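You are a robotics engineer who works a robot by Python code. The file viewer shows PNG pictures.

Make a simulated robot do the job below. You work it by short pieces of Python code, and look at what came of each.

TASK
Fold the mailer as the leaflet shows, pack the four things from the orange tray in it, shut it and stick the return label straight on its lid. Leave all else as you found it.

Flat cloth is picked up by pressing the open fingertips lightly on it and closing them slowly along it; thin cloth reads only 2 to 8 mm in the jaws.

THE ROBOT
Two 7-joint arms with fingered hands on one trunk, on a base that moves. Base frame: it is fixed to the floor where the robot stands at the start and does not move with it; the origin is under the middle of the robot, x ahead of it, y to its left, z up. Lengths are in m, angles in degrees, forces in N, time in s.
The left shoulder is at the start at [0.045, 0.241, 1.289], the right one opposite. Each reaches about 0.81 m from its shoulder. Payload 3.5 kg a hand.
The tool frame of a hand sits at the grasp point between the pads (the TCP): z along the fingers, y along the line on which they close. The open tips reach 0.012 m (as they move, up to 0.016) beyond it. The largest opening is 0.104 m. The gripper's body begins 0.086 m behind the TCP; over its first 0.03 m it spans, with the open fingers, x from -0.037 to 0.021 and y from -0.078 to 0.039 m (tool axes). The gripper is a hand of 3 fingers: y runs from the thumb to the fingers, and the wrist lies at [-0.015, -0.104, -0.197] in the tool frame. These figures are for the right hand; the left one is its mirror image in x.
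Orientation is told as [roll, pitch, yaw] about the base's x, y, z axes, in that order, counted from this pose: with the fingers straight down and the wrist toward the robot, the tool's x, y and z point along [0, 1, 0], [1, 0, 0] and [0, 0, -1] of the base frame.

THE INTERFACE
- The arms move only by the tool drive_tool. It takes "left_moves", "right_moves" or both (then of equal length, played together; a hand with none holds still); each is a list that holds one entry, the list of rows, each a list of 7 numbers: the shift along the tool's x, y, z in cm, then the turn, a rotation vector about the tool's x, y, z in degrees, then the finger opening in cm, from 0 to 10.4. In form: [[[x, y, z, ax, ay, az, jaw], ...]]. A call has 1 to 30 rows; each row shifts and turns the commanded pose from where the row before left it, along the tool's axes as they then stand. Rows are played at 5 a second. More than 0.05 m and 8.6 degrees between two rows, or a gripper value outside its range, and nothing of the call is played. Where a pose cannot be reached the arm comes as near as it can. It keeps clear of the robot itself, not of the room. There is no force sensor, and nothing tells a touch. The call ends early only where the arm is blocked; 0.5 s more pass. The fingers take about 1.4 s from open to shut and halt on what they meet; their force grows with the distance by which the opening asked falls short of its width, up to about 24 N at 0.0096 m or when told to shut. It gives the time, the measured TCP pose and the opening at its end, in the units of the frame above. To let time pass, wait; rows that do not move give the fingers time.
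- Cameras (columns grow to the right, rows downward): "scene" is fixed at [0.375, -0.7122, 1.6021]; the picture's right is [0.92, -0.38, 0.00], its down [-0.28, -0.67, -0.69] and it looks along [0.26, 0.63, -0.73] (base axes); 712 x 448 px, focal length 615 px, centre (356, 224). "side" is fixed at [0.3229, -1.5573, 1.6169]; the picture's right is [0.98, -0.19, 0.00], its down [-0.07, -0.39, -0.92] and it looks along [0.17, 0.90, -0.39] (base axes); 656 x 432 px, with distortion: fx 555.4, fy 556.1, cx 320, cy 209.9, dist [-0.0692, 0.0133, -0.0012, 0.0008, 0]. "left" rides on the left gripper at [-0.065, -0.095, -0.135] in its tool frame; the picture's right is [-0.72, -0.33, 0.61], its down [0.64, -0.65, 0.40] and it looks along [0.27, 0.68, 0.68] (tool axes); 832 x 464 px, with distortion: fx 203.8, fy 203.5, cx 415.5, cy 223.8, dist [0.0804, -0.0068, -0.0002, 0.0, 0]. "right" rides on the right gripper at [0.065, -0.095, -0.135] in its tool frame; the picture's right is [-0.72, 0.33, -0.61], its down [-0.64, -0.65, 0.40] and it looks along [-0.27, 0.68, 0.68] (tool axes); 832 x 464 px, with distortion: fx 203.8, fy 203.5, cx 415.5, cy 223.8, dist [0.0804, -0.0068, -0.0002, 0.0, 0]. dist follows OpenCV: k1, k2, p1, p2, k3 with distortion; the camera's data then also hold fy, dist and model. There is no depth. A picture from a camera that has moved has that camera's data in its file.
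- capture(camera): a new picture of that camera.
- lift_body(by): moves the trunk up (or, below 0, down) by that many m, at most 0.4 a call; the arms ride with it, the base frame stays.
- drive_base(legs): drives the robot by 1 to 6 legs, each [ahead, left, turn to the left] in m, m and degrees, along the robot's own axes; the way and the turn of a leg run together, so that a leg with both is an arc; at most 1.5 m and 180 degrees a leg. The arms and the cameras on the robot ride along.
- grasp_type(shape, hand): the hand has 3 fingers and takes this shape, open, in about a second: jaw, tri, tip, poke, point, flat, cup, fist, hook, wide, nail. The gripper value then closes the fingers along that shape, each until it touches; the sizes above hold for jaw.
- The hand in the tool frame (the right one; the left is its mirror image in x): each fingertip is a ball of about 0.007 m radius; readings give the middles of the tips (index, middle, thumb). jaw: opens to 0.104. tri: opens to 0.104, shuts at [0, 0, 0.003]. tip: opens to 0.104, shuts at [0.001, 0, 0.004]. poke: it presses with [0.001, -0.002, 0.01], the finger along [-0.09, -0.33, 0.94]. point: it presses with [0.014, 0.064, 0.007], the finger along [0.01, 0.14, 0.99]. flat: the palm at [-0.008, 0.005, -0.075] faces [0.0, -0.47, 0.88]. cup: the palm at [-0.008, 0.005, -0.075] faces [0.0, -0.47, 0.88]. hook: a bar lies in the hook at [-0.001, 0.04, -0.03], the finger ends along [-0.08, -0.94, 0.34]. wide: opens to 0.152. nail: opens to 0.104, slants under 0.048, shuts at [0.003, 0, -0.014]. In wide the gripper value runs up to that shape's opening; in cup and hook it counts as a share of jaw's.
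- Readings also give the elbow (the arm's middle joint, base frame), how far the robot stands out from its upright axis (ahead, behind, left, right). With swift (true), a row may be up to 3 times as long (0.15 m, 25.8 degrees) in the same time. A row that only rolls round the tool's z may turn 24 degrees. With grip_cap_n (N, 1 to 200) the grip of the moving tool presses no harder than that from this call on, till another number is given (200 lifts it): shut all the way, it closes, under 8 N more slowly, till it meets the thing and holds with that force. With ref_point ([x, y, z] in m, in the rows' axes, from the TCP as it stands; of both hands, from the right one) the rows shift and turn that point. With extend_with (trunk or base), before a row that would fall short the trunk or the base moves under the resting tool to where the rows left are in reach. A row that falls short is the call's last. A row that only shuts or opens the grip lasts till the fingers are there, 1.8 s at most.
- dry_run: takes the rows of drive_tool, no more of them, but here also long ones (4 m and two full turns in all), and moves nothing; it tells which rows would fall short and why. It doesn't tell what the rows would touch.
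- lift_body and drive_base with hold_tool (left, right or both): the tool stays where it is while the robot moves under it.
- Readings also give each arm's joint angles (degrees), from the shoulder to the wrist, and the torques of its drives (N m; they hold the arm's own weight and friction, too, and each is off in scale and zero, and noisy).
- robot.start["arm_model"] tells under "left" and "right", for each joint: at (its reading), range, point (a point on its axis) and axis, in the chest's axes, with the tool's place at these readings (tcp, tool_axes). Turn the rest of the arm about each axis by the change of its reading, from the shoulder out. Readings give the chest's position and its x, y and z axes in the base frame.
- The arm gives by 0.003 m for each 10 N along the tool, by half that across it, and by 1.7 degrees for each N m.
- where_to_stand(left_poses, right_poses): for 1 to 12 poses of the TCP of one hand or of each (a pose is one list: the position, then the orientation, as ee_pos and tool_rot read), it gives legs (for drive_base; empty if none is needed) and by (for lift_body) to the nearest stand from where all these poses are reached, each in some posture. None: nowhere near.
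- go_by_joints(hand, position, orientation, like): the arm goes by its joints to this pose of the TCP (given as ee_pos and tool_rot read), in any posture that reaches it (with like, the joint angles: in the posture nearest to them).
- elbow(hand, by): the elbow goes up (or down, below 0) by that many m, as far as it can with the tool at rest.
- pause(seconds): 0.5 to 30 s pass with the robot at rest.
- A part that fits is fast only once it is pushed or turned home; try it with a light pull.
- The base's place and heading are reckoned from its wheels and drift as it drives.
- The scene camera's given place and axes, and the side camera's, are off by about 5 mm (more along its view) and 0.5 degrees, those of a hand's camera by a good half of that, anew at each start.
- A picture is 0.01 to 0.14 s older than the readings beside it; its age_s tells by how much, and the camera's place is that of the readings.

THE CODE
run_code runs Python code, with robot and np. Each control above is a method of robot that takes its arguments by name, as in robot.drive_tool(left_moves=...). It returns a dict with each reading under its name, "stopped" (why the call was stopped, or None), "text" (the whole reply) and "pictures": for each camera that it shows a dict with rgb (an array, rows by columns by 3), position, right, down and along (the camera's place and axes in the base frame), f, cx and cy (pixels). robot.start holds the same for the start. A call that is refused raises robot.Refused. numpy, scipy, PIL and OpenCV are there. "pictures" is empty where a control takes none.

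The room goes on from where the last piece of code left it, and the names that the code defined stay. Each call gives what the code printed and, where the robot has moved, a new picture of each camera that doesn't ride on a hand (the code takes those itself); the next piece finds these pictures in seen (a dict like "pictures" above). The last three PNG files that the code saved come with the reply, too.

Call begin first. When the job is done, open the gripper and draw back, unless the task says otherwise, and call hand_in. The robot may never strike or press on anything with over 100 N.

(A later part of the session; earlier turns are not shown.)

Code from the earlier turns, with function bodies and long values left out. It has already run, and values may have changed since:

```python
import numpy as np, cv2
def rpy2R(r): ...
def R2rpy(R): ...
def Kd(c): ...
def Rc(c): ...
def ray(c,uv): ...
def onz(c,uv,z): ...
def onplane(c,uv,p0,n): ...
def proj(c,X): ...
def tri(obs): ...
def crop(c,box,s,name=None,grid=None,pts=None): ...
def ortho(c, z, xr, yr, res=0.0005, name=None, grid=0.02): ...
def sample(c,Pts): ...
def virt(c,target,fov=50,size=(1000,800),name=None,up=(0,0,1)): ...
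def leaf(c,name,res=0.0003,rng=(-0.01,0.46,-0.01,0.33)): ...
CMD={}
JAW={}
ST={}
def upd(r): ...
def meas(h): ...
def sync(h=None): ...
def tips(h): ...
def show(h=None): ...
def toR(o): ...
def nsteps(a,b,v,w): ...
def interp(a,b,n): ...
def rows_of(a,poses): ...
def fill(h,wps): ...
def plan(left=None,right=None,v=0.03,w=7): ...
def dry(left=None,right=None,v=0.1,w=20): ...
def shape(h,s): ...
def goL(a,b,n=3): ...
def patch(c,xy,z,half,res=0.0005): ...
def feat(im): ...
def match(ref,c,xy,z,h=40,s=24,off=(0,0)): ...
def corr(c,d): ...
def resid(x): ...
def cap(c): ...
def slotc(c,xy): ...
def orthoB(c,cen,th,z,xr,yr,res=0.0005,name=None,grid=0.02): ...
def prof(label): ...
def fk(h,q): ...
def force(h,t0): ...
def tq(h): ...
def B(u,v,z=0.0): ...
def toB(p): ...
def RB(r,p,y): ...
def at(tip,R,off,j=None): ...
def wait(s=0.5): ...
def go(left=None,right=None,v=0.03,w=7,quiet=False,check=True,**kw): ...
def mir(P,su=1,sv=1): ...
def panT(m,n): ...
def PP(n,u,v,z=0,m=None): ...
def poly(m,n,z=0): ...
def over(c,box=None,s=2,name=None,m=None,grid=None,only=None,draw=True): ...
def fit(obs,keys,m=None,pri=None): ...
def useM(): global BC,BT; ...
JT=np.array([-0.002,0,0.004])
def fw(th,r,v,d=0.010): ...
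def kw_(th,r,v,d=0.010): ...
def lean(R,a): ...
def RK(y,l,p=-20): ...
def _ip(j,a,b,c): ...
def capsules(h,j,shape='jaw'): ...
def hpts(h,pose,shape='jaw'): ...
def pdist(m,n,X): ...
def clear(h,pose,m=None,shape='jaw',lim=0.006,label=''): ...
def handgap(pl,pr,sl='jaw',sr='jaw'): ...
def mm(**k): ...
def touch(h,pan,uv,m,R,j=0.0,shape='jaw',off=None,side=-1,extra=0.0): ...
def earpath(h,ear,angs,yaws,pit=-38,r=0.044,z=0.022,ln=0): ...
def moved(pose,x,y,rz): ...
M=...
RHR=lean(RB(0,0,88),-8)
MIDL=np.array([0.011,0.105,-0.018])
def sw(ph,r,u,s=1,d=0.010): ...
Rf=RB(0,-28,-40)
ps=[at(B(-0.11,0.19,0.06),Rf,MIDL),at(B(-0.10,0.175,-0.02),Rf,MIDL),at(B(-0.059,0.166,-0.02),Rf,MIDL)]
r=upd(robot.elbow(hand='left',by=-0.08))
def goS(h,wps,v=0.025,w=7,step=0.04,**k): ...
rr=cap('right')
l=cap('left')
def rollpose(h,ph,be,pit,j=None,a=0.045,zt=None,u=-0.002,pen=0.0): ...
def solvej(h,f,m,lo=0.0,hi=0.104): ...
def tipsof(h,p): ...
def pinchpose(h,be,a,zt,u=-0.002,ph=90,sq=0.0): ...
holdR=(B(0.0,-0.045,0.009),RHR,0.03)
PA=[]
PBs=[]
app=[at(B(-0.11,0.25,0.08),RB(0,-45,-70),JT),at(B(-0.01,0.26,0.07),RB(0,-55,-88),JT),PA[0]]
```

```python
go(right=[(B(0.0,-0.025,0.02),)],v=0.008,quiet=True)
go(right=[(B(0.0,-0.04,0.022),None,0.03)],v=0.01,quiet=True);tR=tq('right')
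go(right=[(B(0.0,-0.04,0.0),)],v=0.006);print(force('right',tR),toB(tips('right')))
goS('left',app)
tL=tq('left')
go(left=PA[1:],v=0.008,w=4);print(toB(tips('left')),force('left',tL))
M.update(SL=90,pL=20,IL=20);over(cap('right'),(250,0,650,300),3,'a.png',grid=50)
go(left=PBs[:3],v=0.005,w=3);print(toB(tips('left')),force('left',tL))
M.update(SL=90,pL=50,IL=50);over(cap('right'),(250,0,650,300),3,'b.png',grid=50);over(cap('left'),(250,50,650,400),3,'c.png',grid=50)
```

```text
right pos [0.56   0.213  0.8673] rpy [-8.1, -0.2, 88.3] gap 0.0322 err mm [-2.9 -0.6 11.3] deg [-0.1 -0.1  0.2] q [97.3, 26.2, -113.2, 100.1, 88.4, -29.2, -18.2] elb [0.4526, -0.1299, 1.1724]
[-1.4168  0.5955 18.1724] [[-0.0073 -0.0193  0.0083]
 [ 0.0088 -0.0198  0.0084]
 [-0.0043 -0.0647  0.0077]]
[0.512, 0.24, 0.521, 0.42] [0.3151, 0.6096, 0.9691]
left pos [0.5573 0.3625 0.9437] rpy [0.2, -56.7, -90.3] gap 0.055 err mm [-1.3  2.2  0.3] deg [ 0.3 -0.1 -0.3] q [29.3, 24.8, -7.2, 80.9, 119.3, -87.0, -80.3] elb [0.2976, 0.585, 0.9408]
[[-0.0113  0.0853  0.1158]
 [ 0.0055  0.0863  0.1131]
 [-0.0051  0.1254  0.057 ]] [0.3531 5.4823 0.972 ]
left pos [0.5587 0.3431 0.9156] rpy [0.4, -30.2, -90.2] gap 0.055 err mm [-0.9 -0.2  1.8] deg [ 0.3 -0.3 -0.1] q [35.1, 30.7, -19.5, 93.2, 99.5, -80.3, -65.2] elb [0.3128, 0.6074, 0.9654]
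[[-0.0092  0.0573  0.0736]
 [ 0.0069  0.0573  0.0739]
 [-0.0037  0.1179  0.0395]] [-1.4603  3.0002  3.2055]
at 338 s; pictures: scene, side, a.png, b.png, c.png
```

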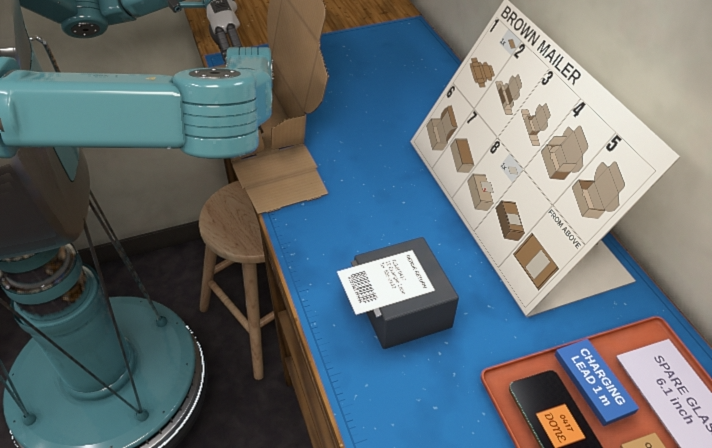

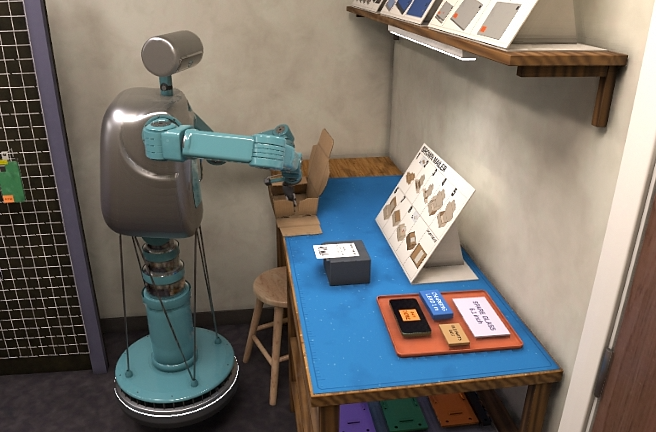

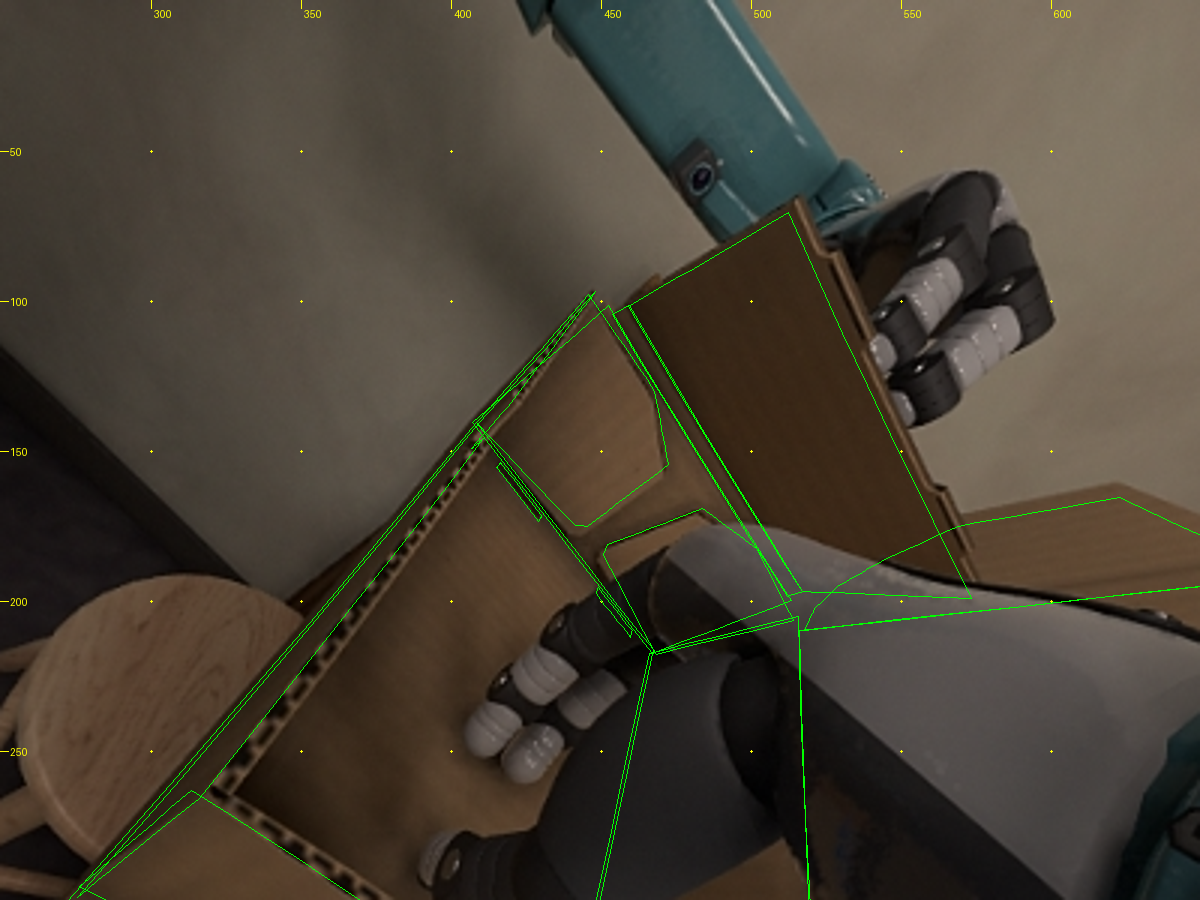

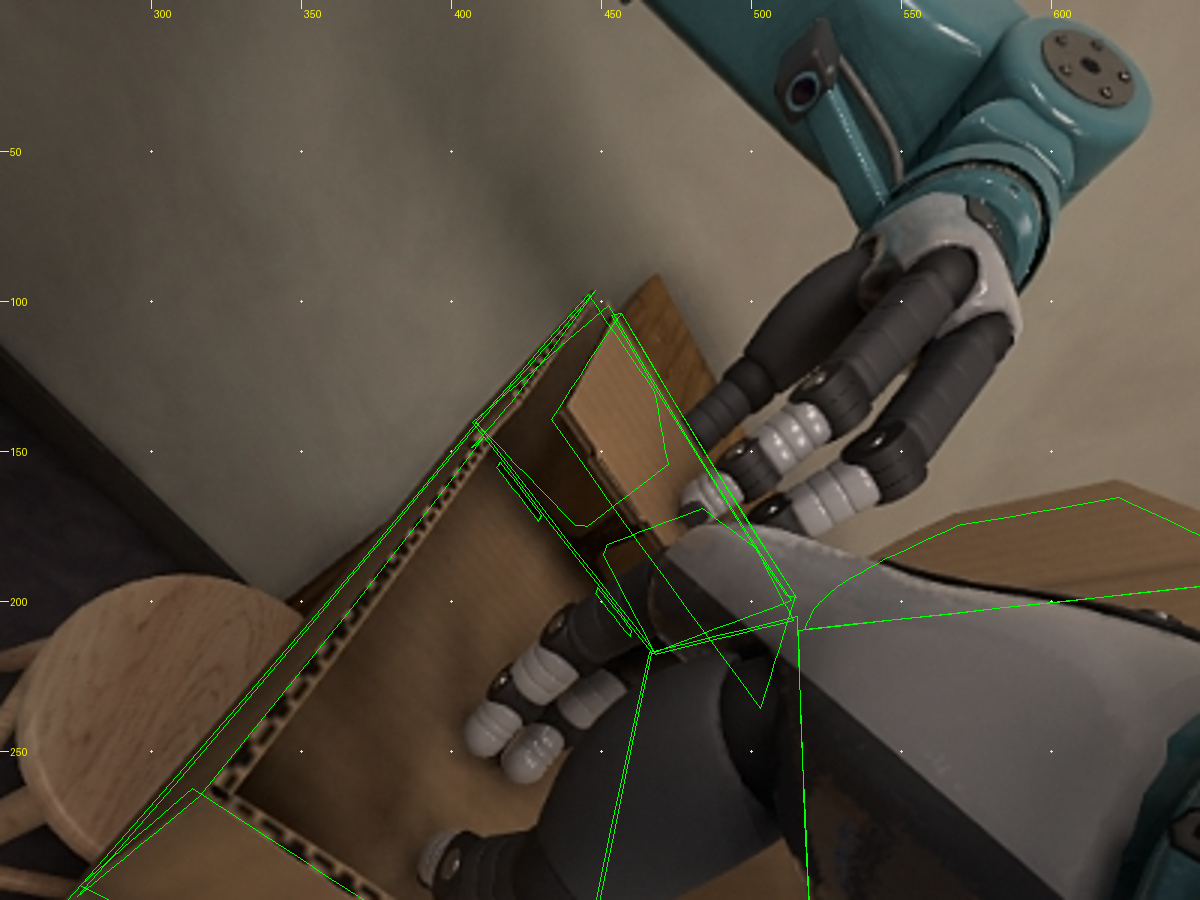

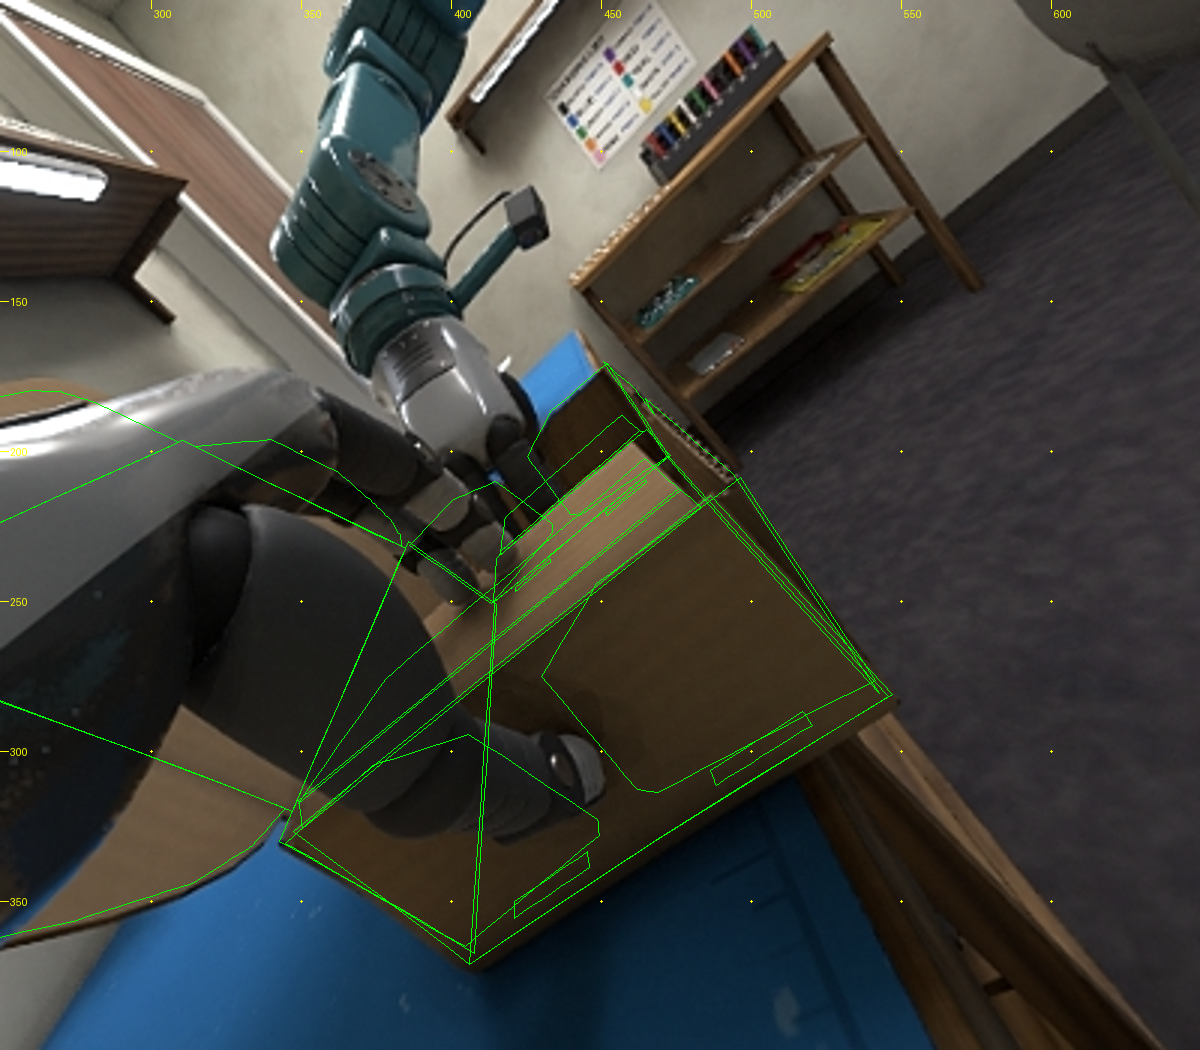

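```python
go(left=PBs[3:6],v=0.004,w=3);print(toB(tips('left')),force('left',tL))
M.update(SL=90,pL=77,IL=77);over(cap('right'),(350,50,600,280),5,'a.png',grid=50,only=['base','SL','IL','F'])
go(left=PBs[6:7],v=0.002,w=2);print(toB(tips('left')),force('left',tL))
M.update(SL=90,pL=84,IL=84);over(cap('right'),(350,50,600,280),5,'b.png',grid=50,only=['base','SL','IL','F']);over(cap('left'),(250,50,650,400),3,'c.png',grid=50,only=['base','SL','IL','F'])
```

```text
left pos [0.5594 0.3509 0.8879] rpy [0.1, -7.2, -89.8] gap 0.0357 err mm [-0.2  0.6  0.6] deg [ 0.2 -0.1  0.1] q [43.1, 32.2, -31.4, 98.5, 81.9, -84.2, -51.4] elb [0.3416, 0.6082, 0.9863]
[[-0.0085  0.0734  0.0303]
 [ 0.0082  0.0726  0.0322]
 [-0.0035  0.1186  0.0264]] [-3.3477  1.1577  4.458 ]
left pos [0.5586 0.355  0.8847] rpy [0.3, -2.5, -90.3] gap 0.0249 err mm [-1.   0.4  1.4] deg [ 0.2 -0.3 -0.4] q [45.2, 32.1, -33.9, 98.7, 78.8, -86.3, -49.4] elb [0.3501, 0.6078, 0.9922]
[[-0.0099  0.0837  0.026 ]
 [ 0.0068  0.0842  0.0266]
 [-0.0049  0.1163  0.026 ]] [-3.6457  2.5425  4.0498]
at 341 s; pictures: scene, side, a.png, b.png, c.png
```

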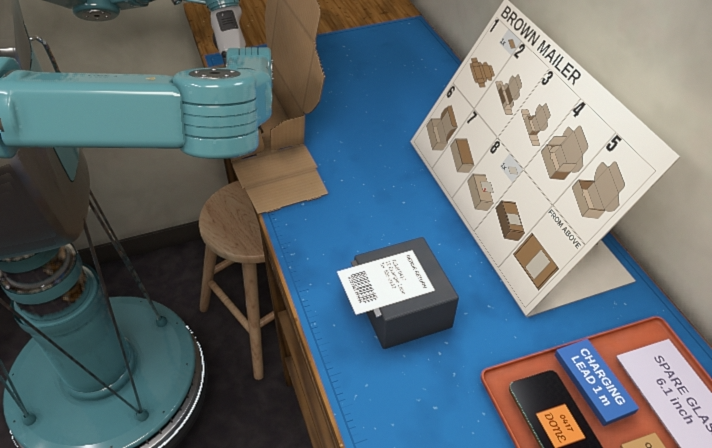

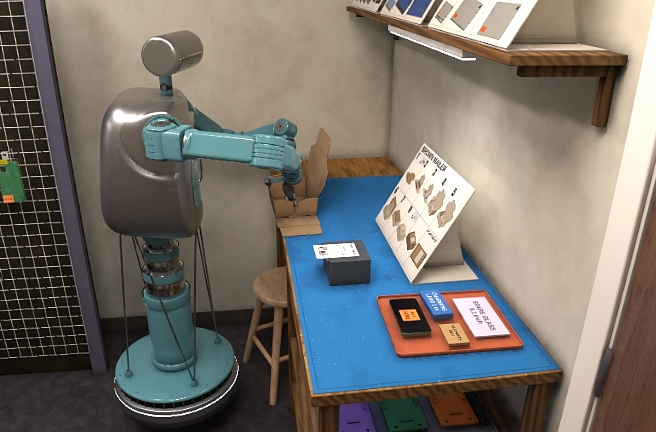

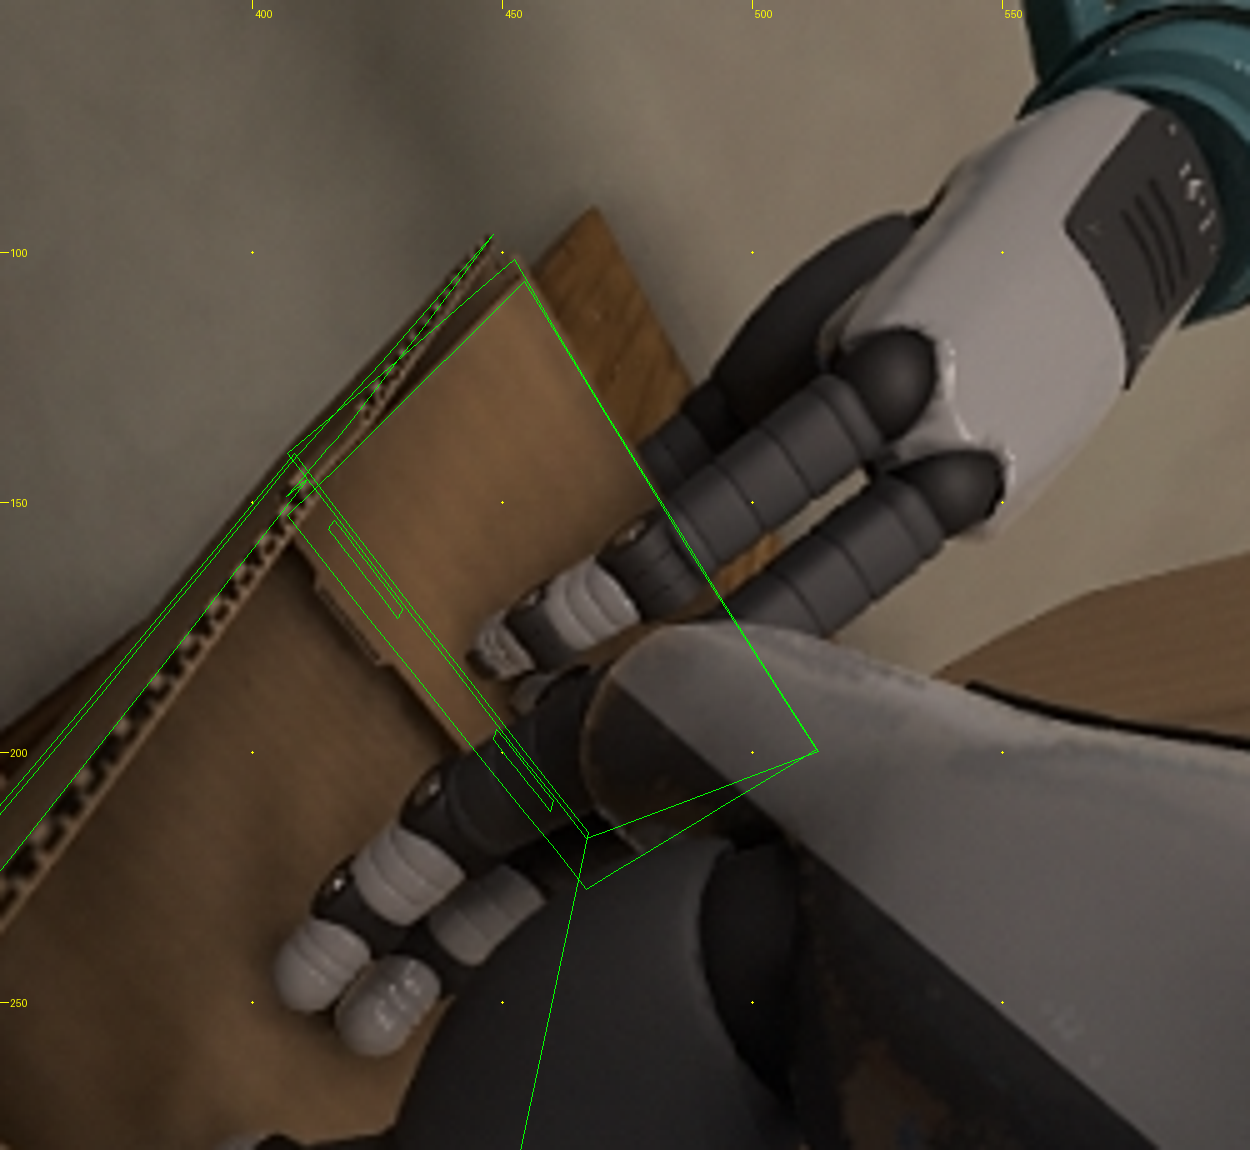

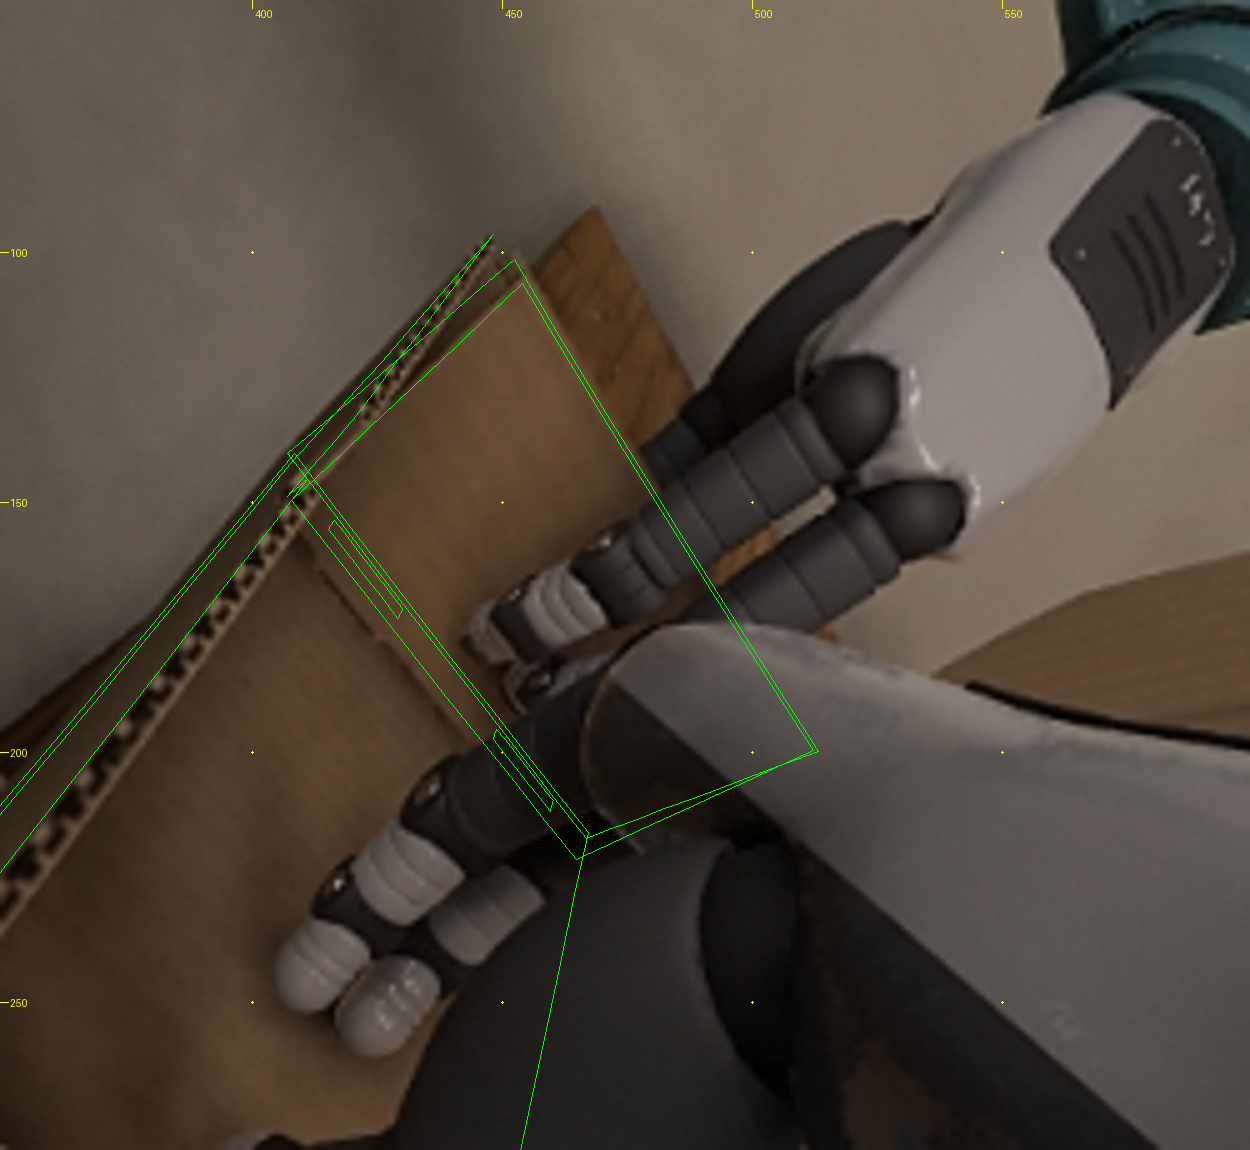

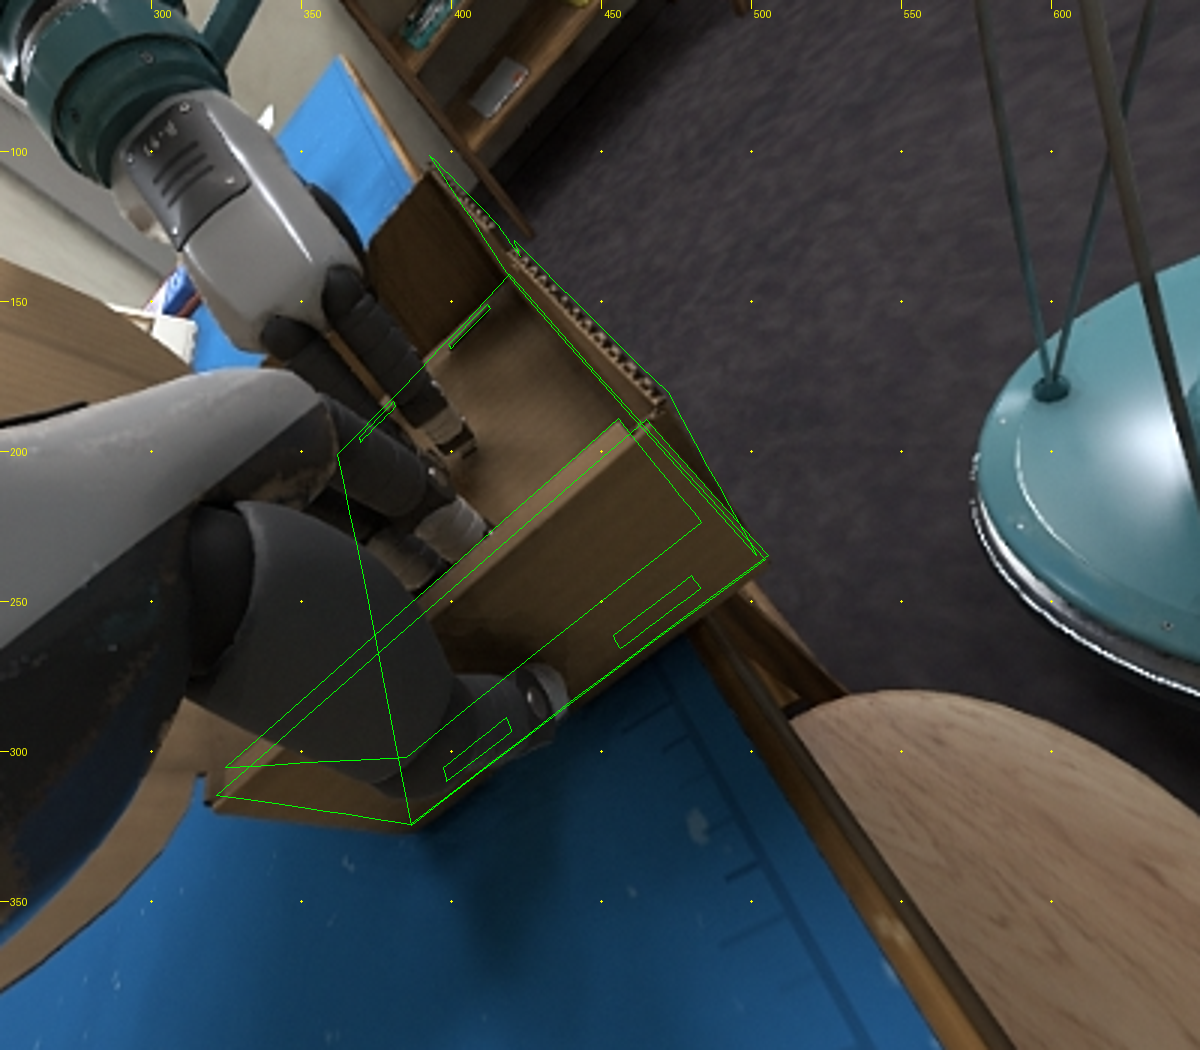

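```python
p=PBs[7];go(left=[(p[0],p[1],0.013)],v=0.001,w=1);print(toB(tips('left')),force('left',tL))
go(left=[(None,None,0.004)]);print(toB(tips('left')),force('left',tL))
M.update(SL=90,pL=90,IL=90);over(cap('right'),(350,50,600,280),5,'a.png',grid=50,draw=False)
go(left=[(None,None,0.024)]);wait(0.5);print(toB(tips('left')))
over(cap('right'),(350,50,600,280),5,'b.png',grid=50,draw=False)
```

```text
left pos [0.559  0.3561 0.8844] rpy [0.5, -0.2, -90.0] gap 0.0209 err mm [-0.6 -3.   3.9] deg [-0.2 -0.5 -0.1] q [46.2, 32.2, -35.1, 99.4, 77.1, -87.1, -47.8] elb [0.3511, 0.6073, 0.9949]
[[-0.009   0.0871  0.0255]
 [ 0.0075  0.0869  0.0266]
 [-0.0045  0.1154  0.0262]] [-3.0792 -4.0073  7.5946]
left pos [0.5587 0.3578 0.8839] rpy [0.4, -0.1, -89.9] gap 0.0196 err mm [-0.9 -1.3  3.4] deg [-0.1 -0.4 -0. ] q [46.2, 32.2, -35.1, 99.4, 77.0, -87.2, -47.7] elb [0.3511, 0.607, 0.994]
[[-0.0103  0.0889  0.0253]
 [ 0.0071  0.0892  0.0258]
 [-0.0053  0.1156  0.0261]] [-2.6694 -1.6074  7.308 ]
left pos [0.559  0.3587 0.8817] rpy [0.2, 0.3, -89.9] gap 0.0245 err mm [-0.6 -0.4  1.2] deg [ 0.3 -0.2 -0. ] q [46.0, 32.2, -35.3, 99.2, 76.8, -87.2, -47.9] elb [0.3511, 0.607, 0.994]
[[-0.0107  0.0883  0.0223]
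 [ 0.0083  0.0878  0.0246]
 [-0.003   0.1188  0.0243]]
at 346 s; pictures: scene, side, a.png, b.png
```

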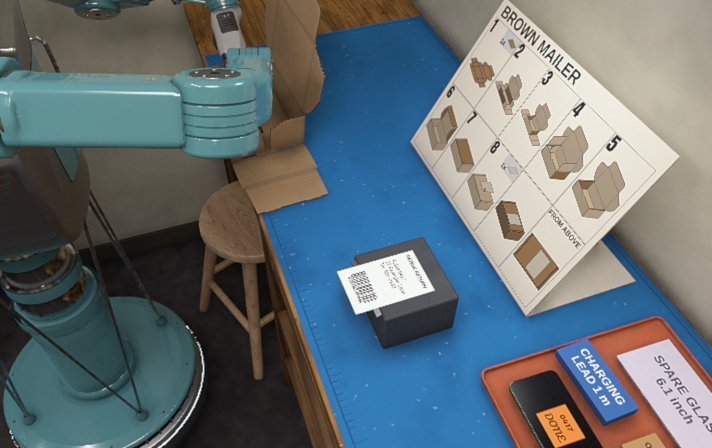

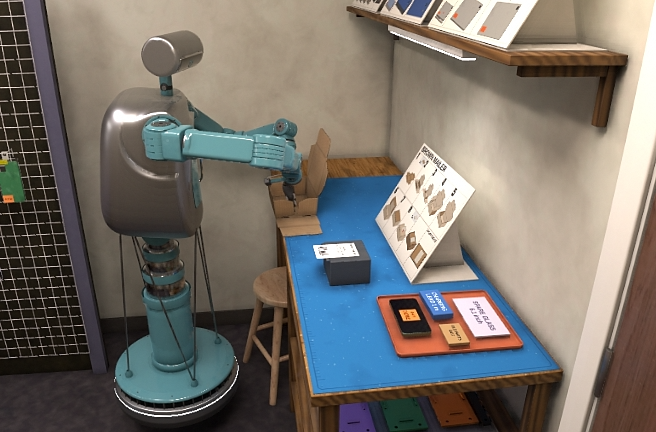

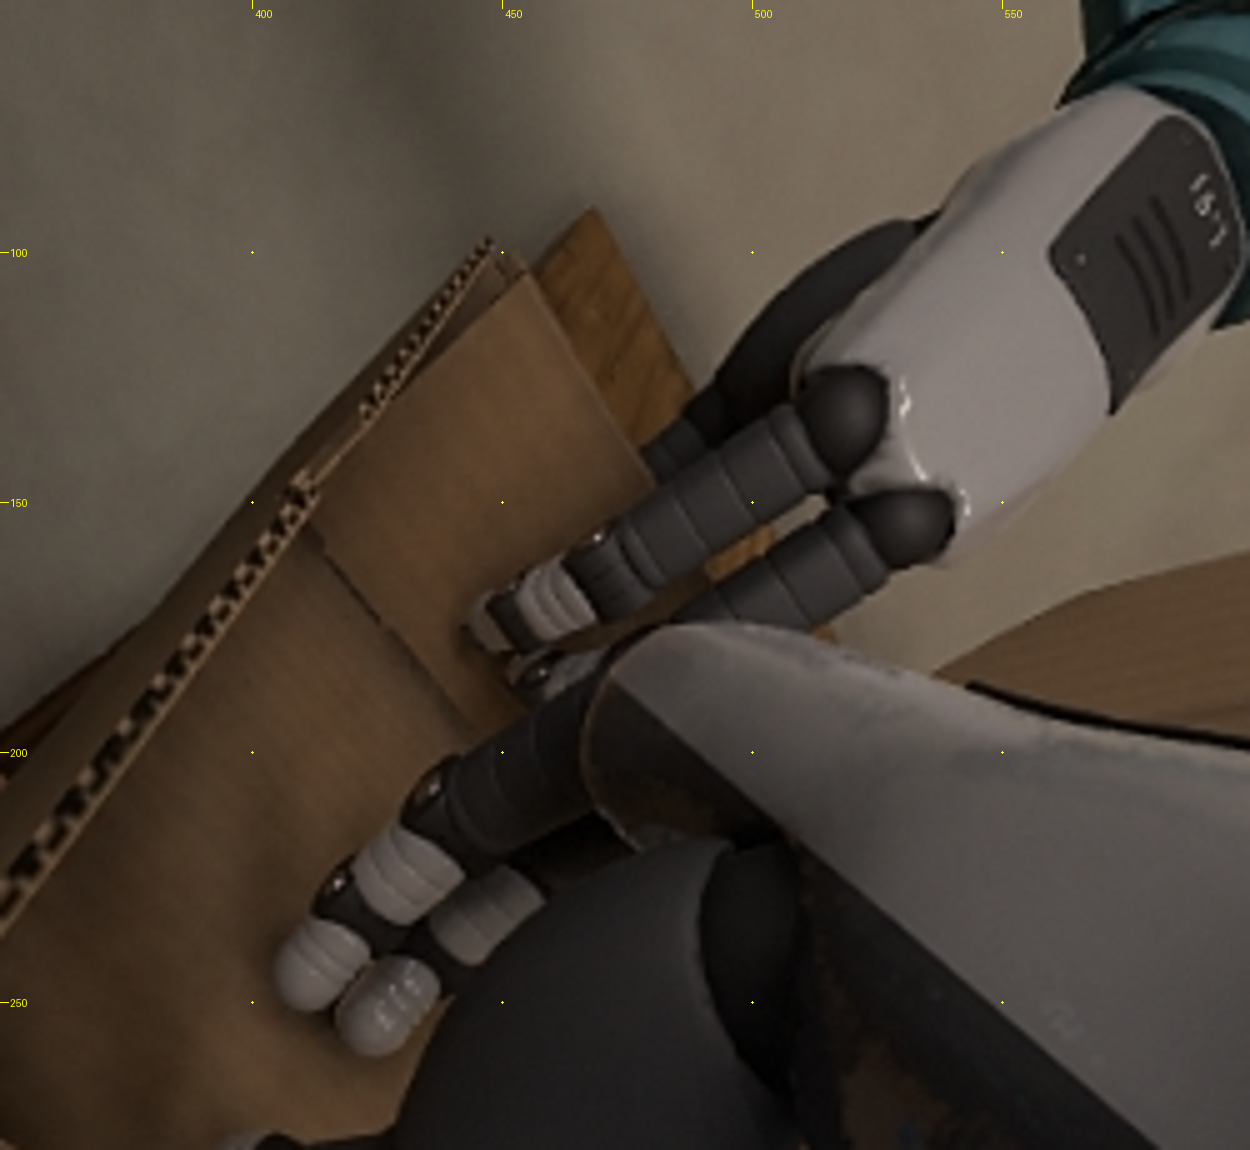

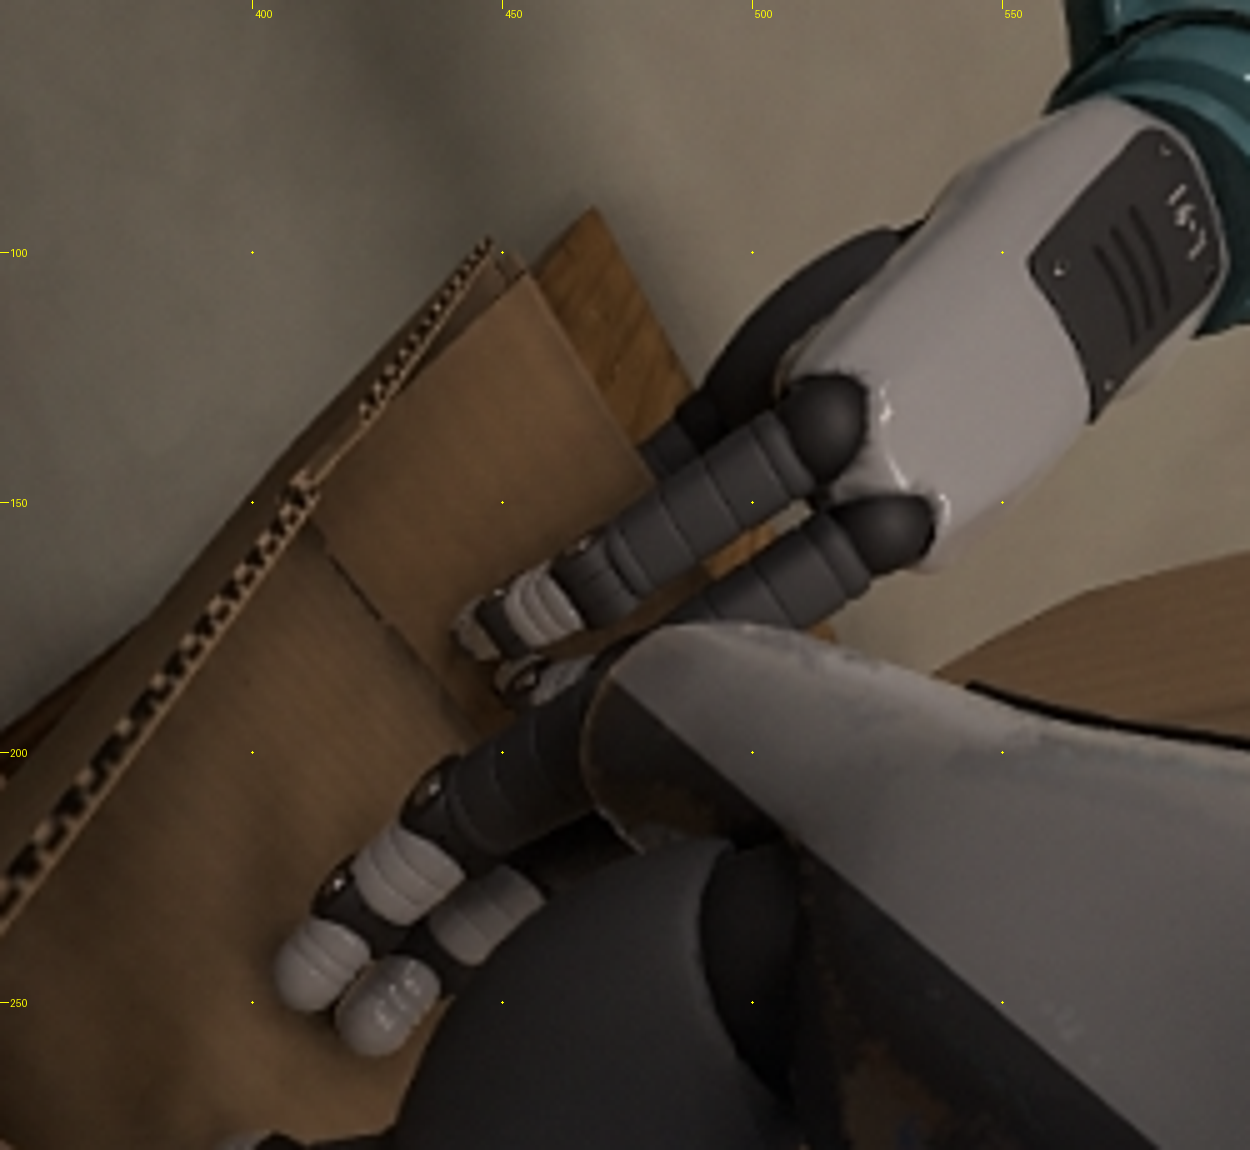

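```python
go(left=[(None,None,0.05)],quiet=True);wait(0.5)
go(left=[(CMD['left'][0]+[0,0,0.075],)],v=0.015,quiet=True)
over(cap('right'),(350,50,600,280),5,'a.png',grid=50,draw=False)
go(right=[(B(0.0,-0.04,0.022),)],v=0.008,quiet=True)
go(left=[(B(-0.005,0.16,0.13),RB(0,0,-70))],v=0.025,quiet=True)
go(right=[(B(-0.01,-0.04,0.11),),(B(-0.01,-0.08,0.12),RB(0,10,70))],v=0.025,quiet=True)
rr=cap('right');over(rr,None,1.6,'b.png',draw=False);l=cap('left');over(l,None,1.6,'c.png',grid=50)
```

```text
at 353 s; pictures: scene, side, a.png, b.png, c.png
```

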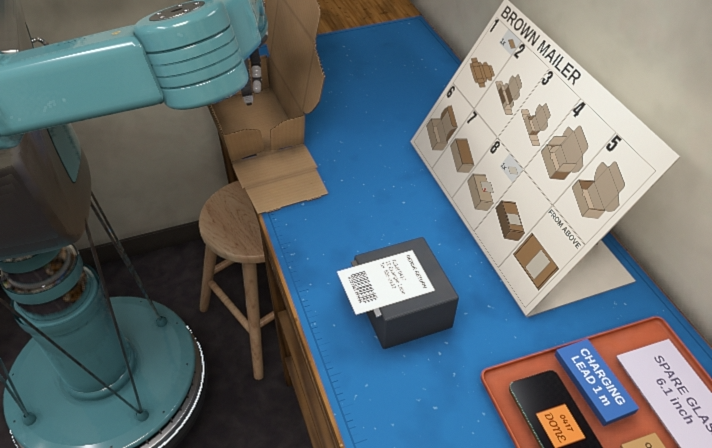

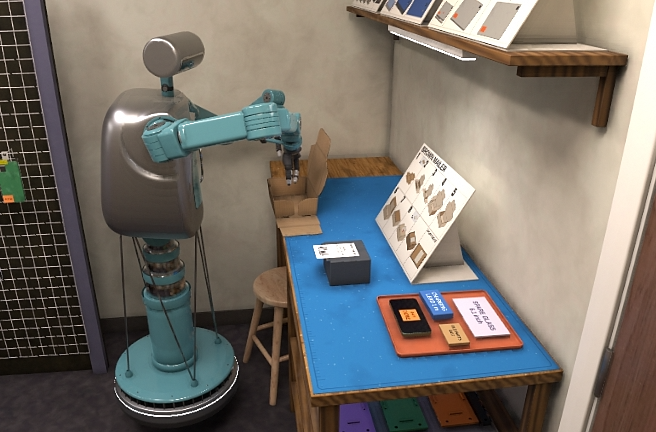

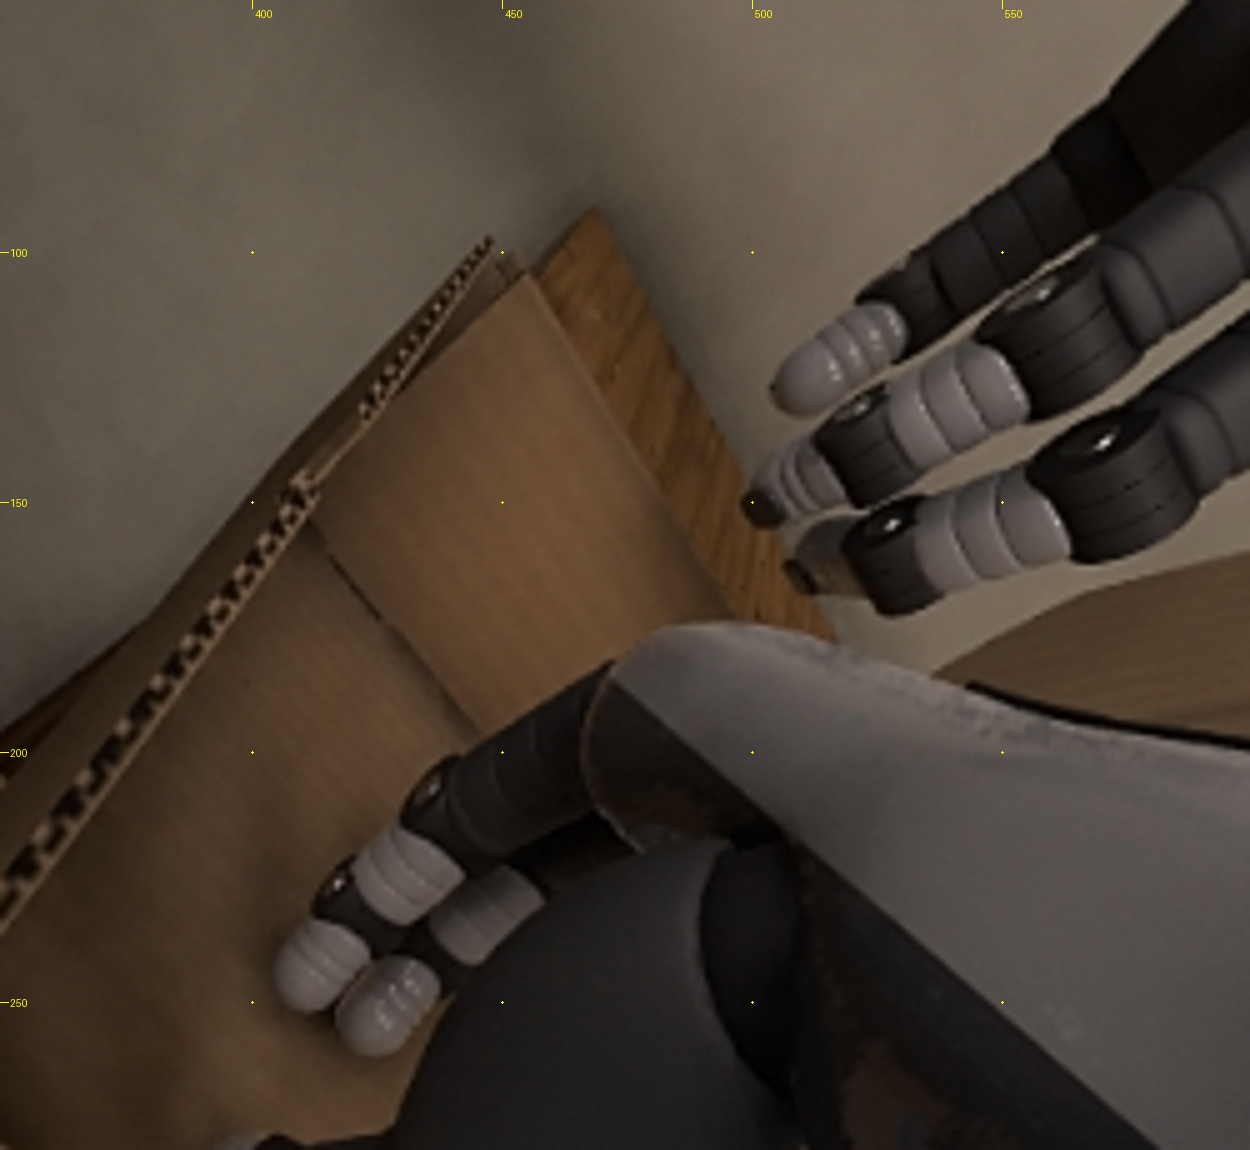

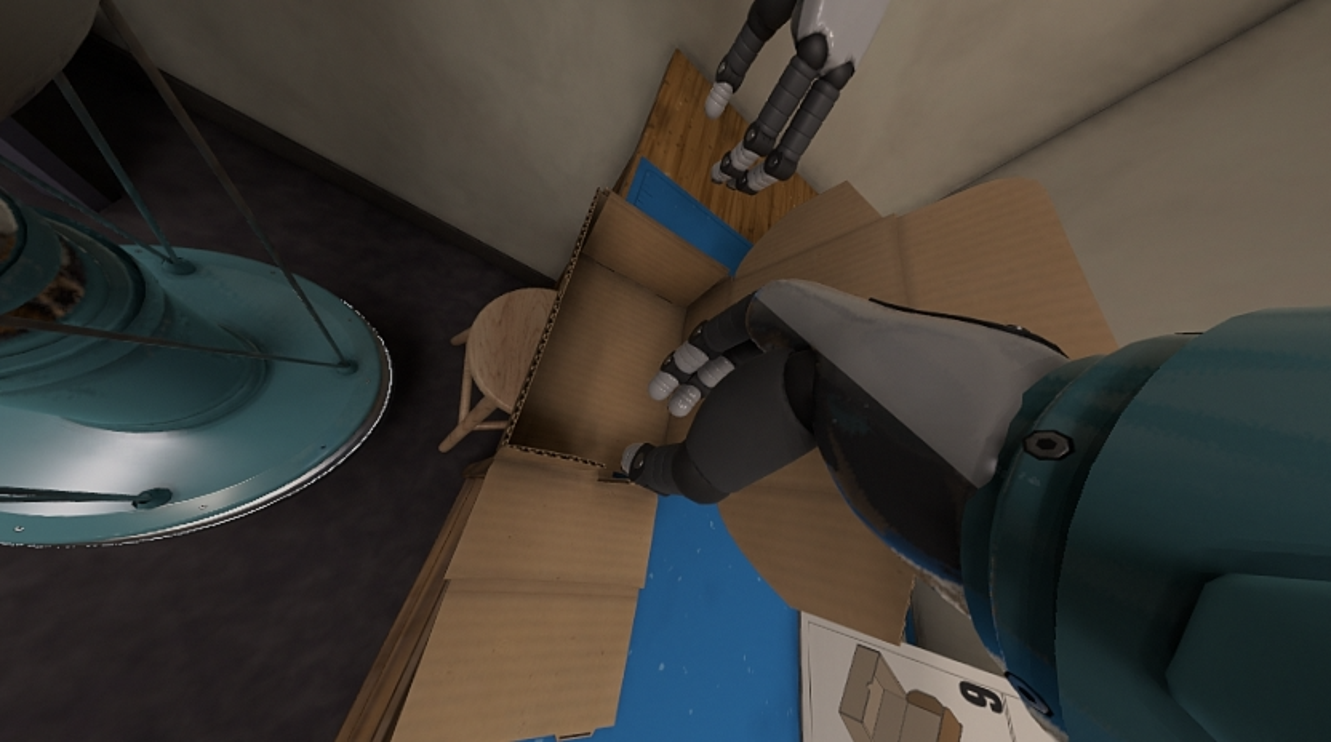

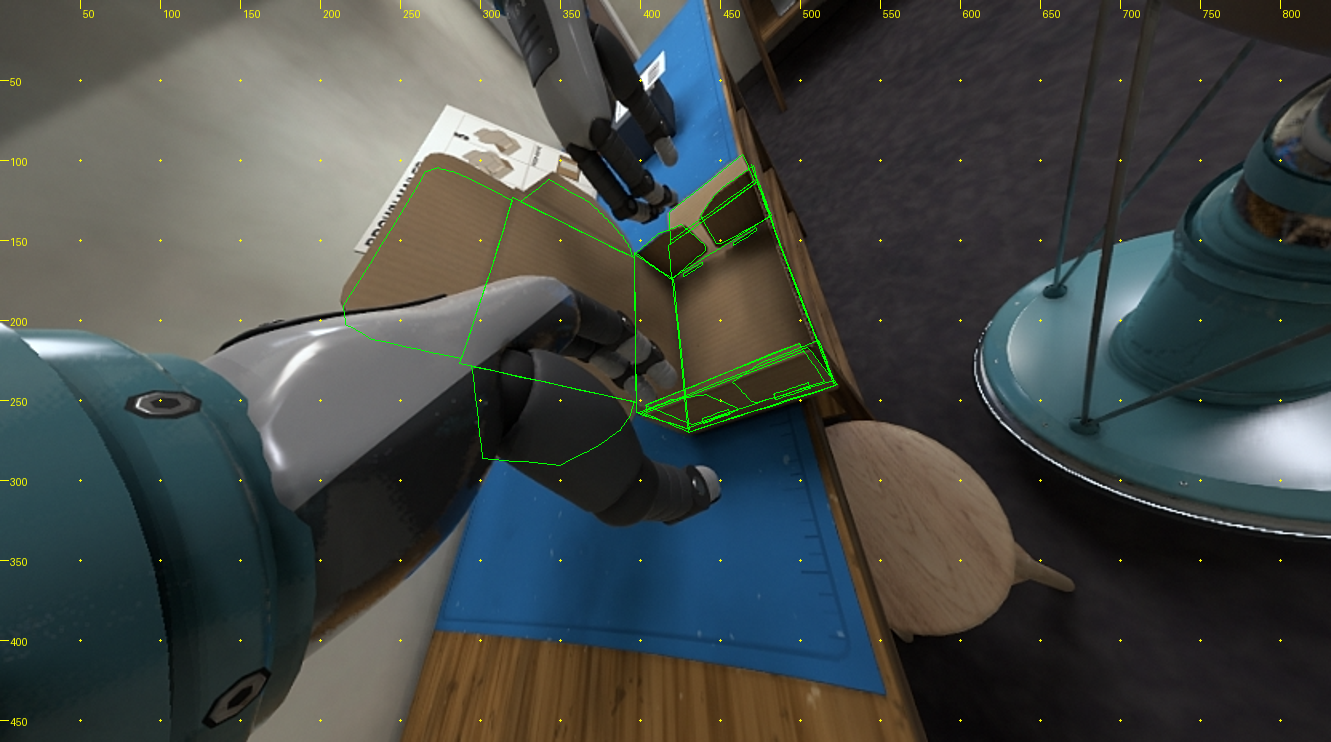

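```python
go(right=[(B(-0.02,-0.22,0.13),RB(0,0,50))],v=0.03,quiet=True)
Rl=RB(0,0,-90);pose=at(B(0,0.1025,0.04),Rl,[0.001,0,0.0035],0.045);clear('left',pose)
tgt=(0.561,0.328,-2.3);pm=moved(pose,*tgt)
go(left=[(pose[0]+[0,0,0.06],Rl,0.045),pose],v=0.02,quiet=True)
go(left=[(None,None,0.0)],grip_cap_n=10)
go(left=[pm],v=0.008,w=2);print(ST['stands out'])
go(left=[(None,None,0.045)],grip_cap_n=200,quiet=True)
M.update(x=tgt[0],y=tgt[1],rz=tgt[2]);useM()
go(left=[(CMD['left'][0]+[0,0,0.06],)],v=0.015,quiet=True)
VR=at(B(0.02,-0.21,0.09),RB(0,5,35),JT)
go(right=[(VR[0],VR[1],0.0)],v=0.03,quiet=True)
rr=cap('right');over(rr,(150,0,550,380),3.2,'a.png',grid=20)
```

```text
left 
left pos [0.5612 0.3545 0.9005] rpy [0.3, 0.3, -90.1] gap 0.0132 err mm [-0.4 -1.6  1. ] deg [ 0.3 -0.3 -0.2] q [48.1, 32.1, -35.7, 99.8, 77.8, -88.4, -46.0] elb [0.3569, 0.6051, 1.0044]
left pos [0.5622 0.431  0.9004] rpy [0.0, 0.3, -92.5] gap 0.0117 err mm [-1.9  0.5  0.9] deg [ 0.3 -0.  -0.2] q [46.6, 39.8, -30.7, 96.0, 85.3, -91.4, -57.3] elb [0.3372, 0.6421, 1.0183]
[0.534, 0.24, 0.499, 0.568]
at 365 s; pictures: scene, side, a.png
```

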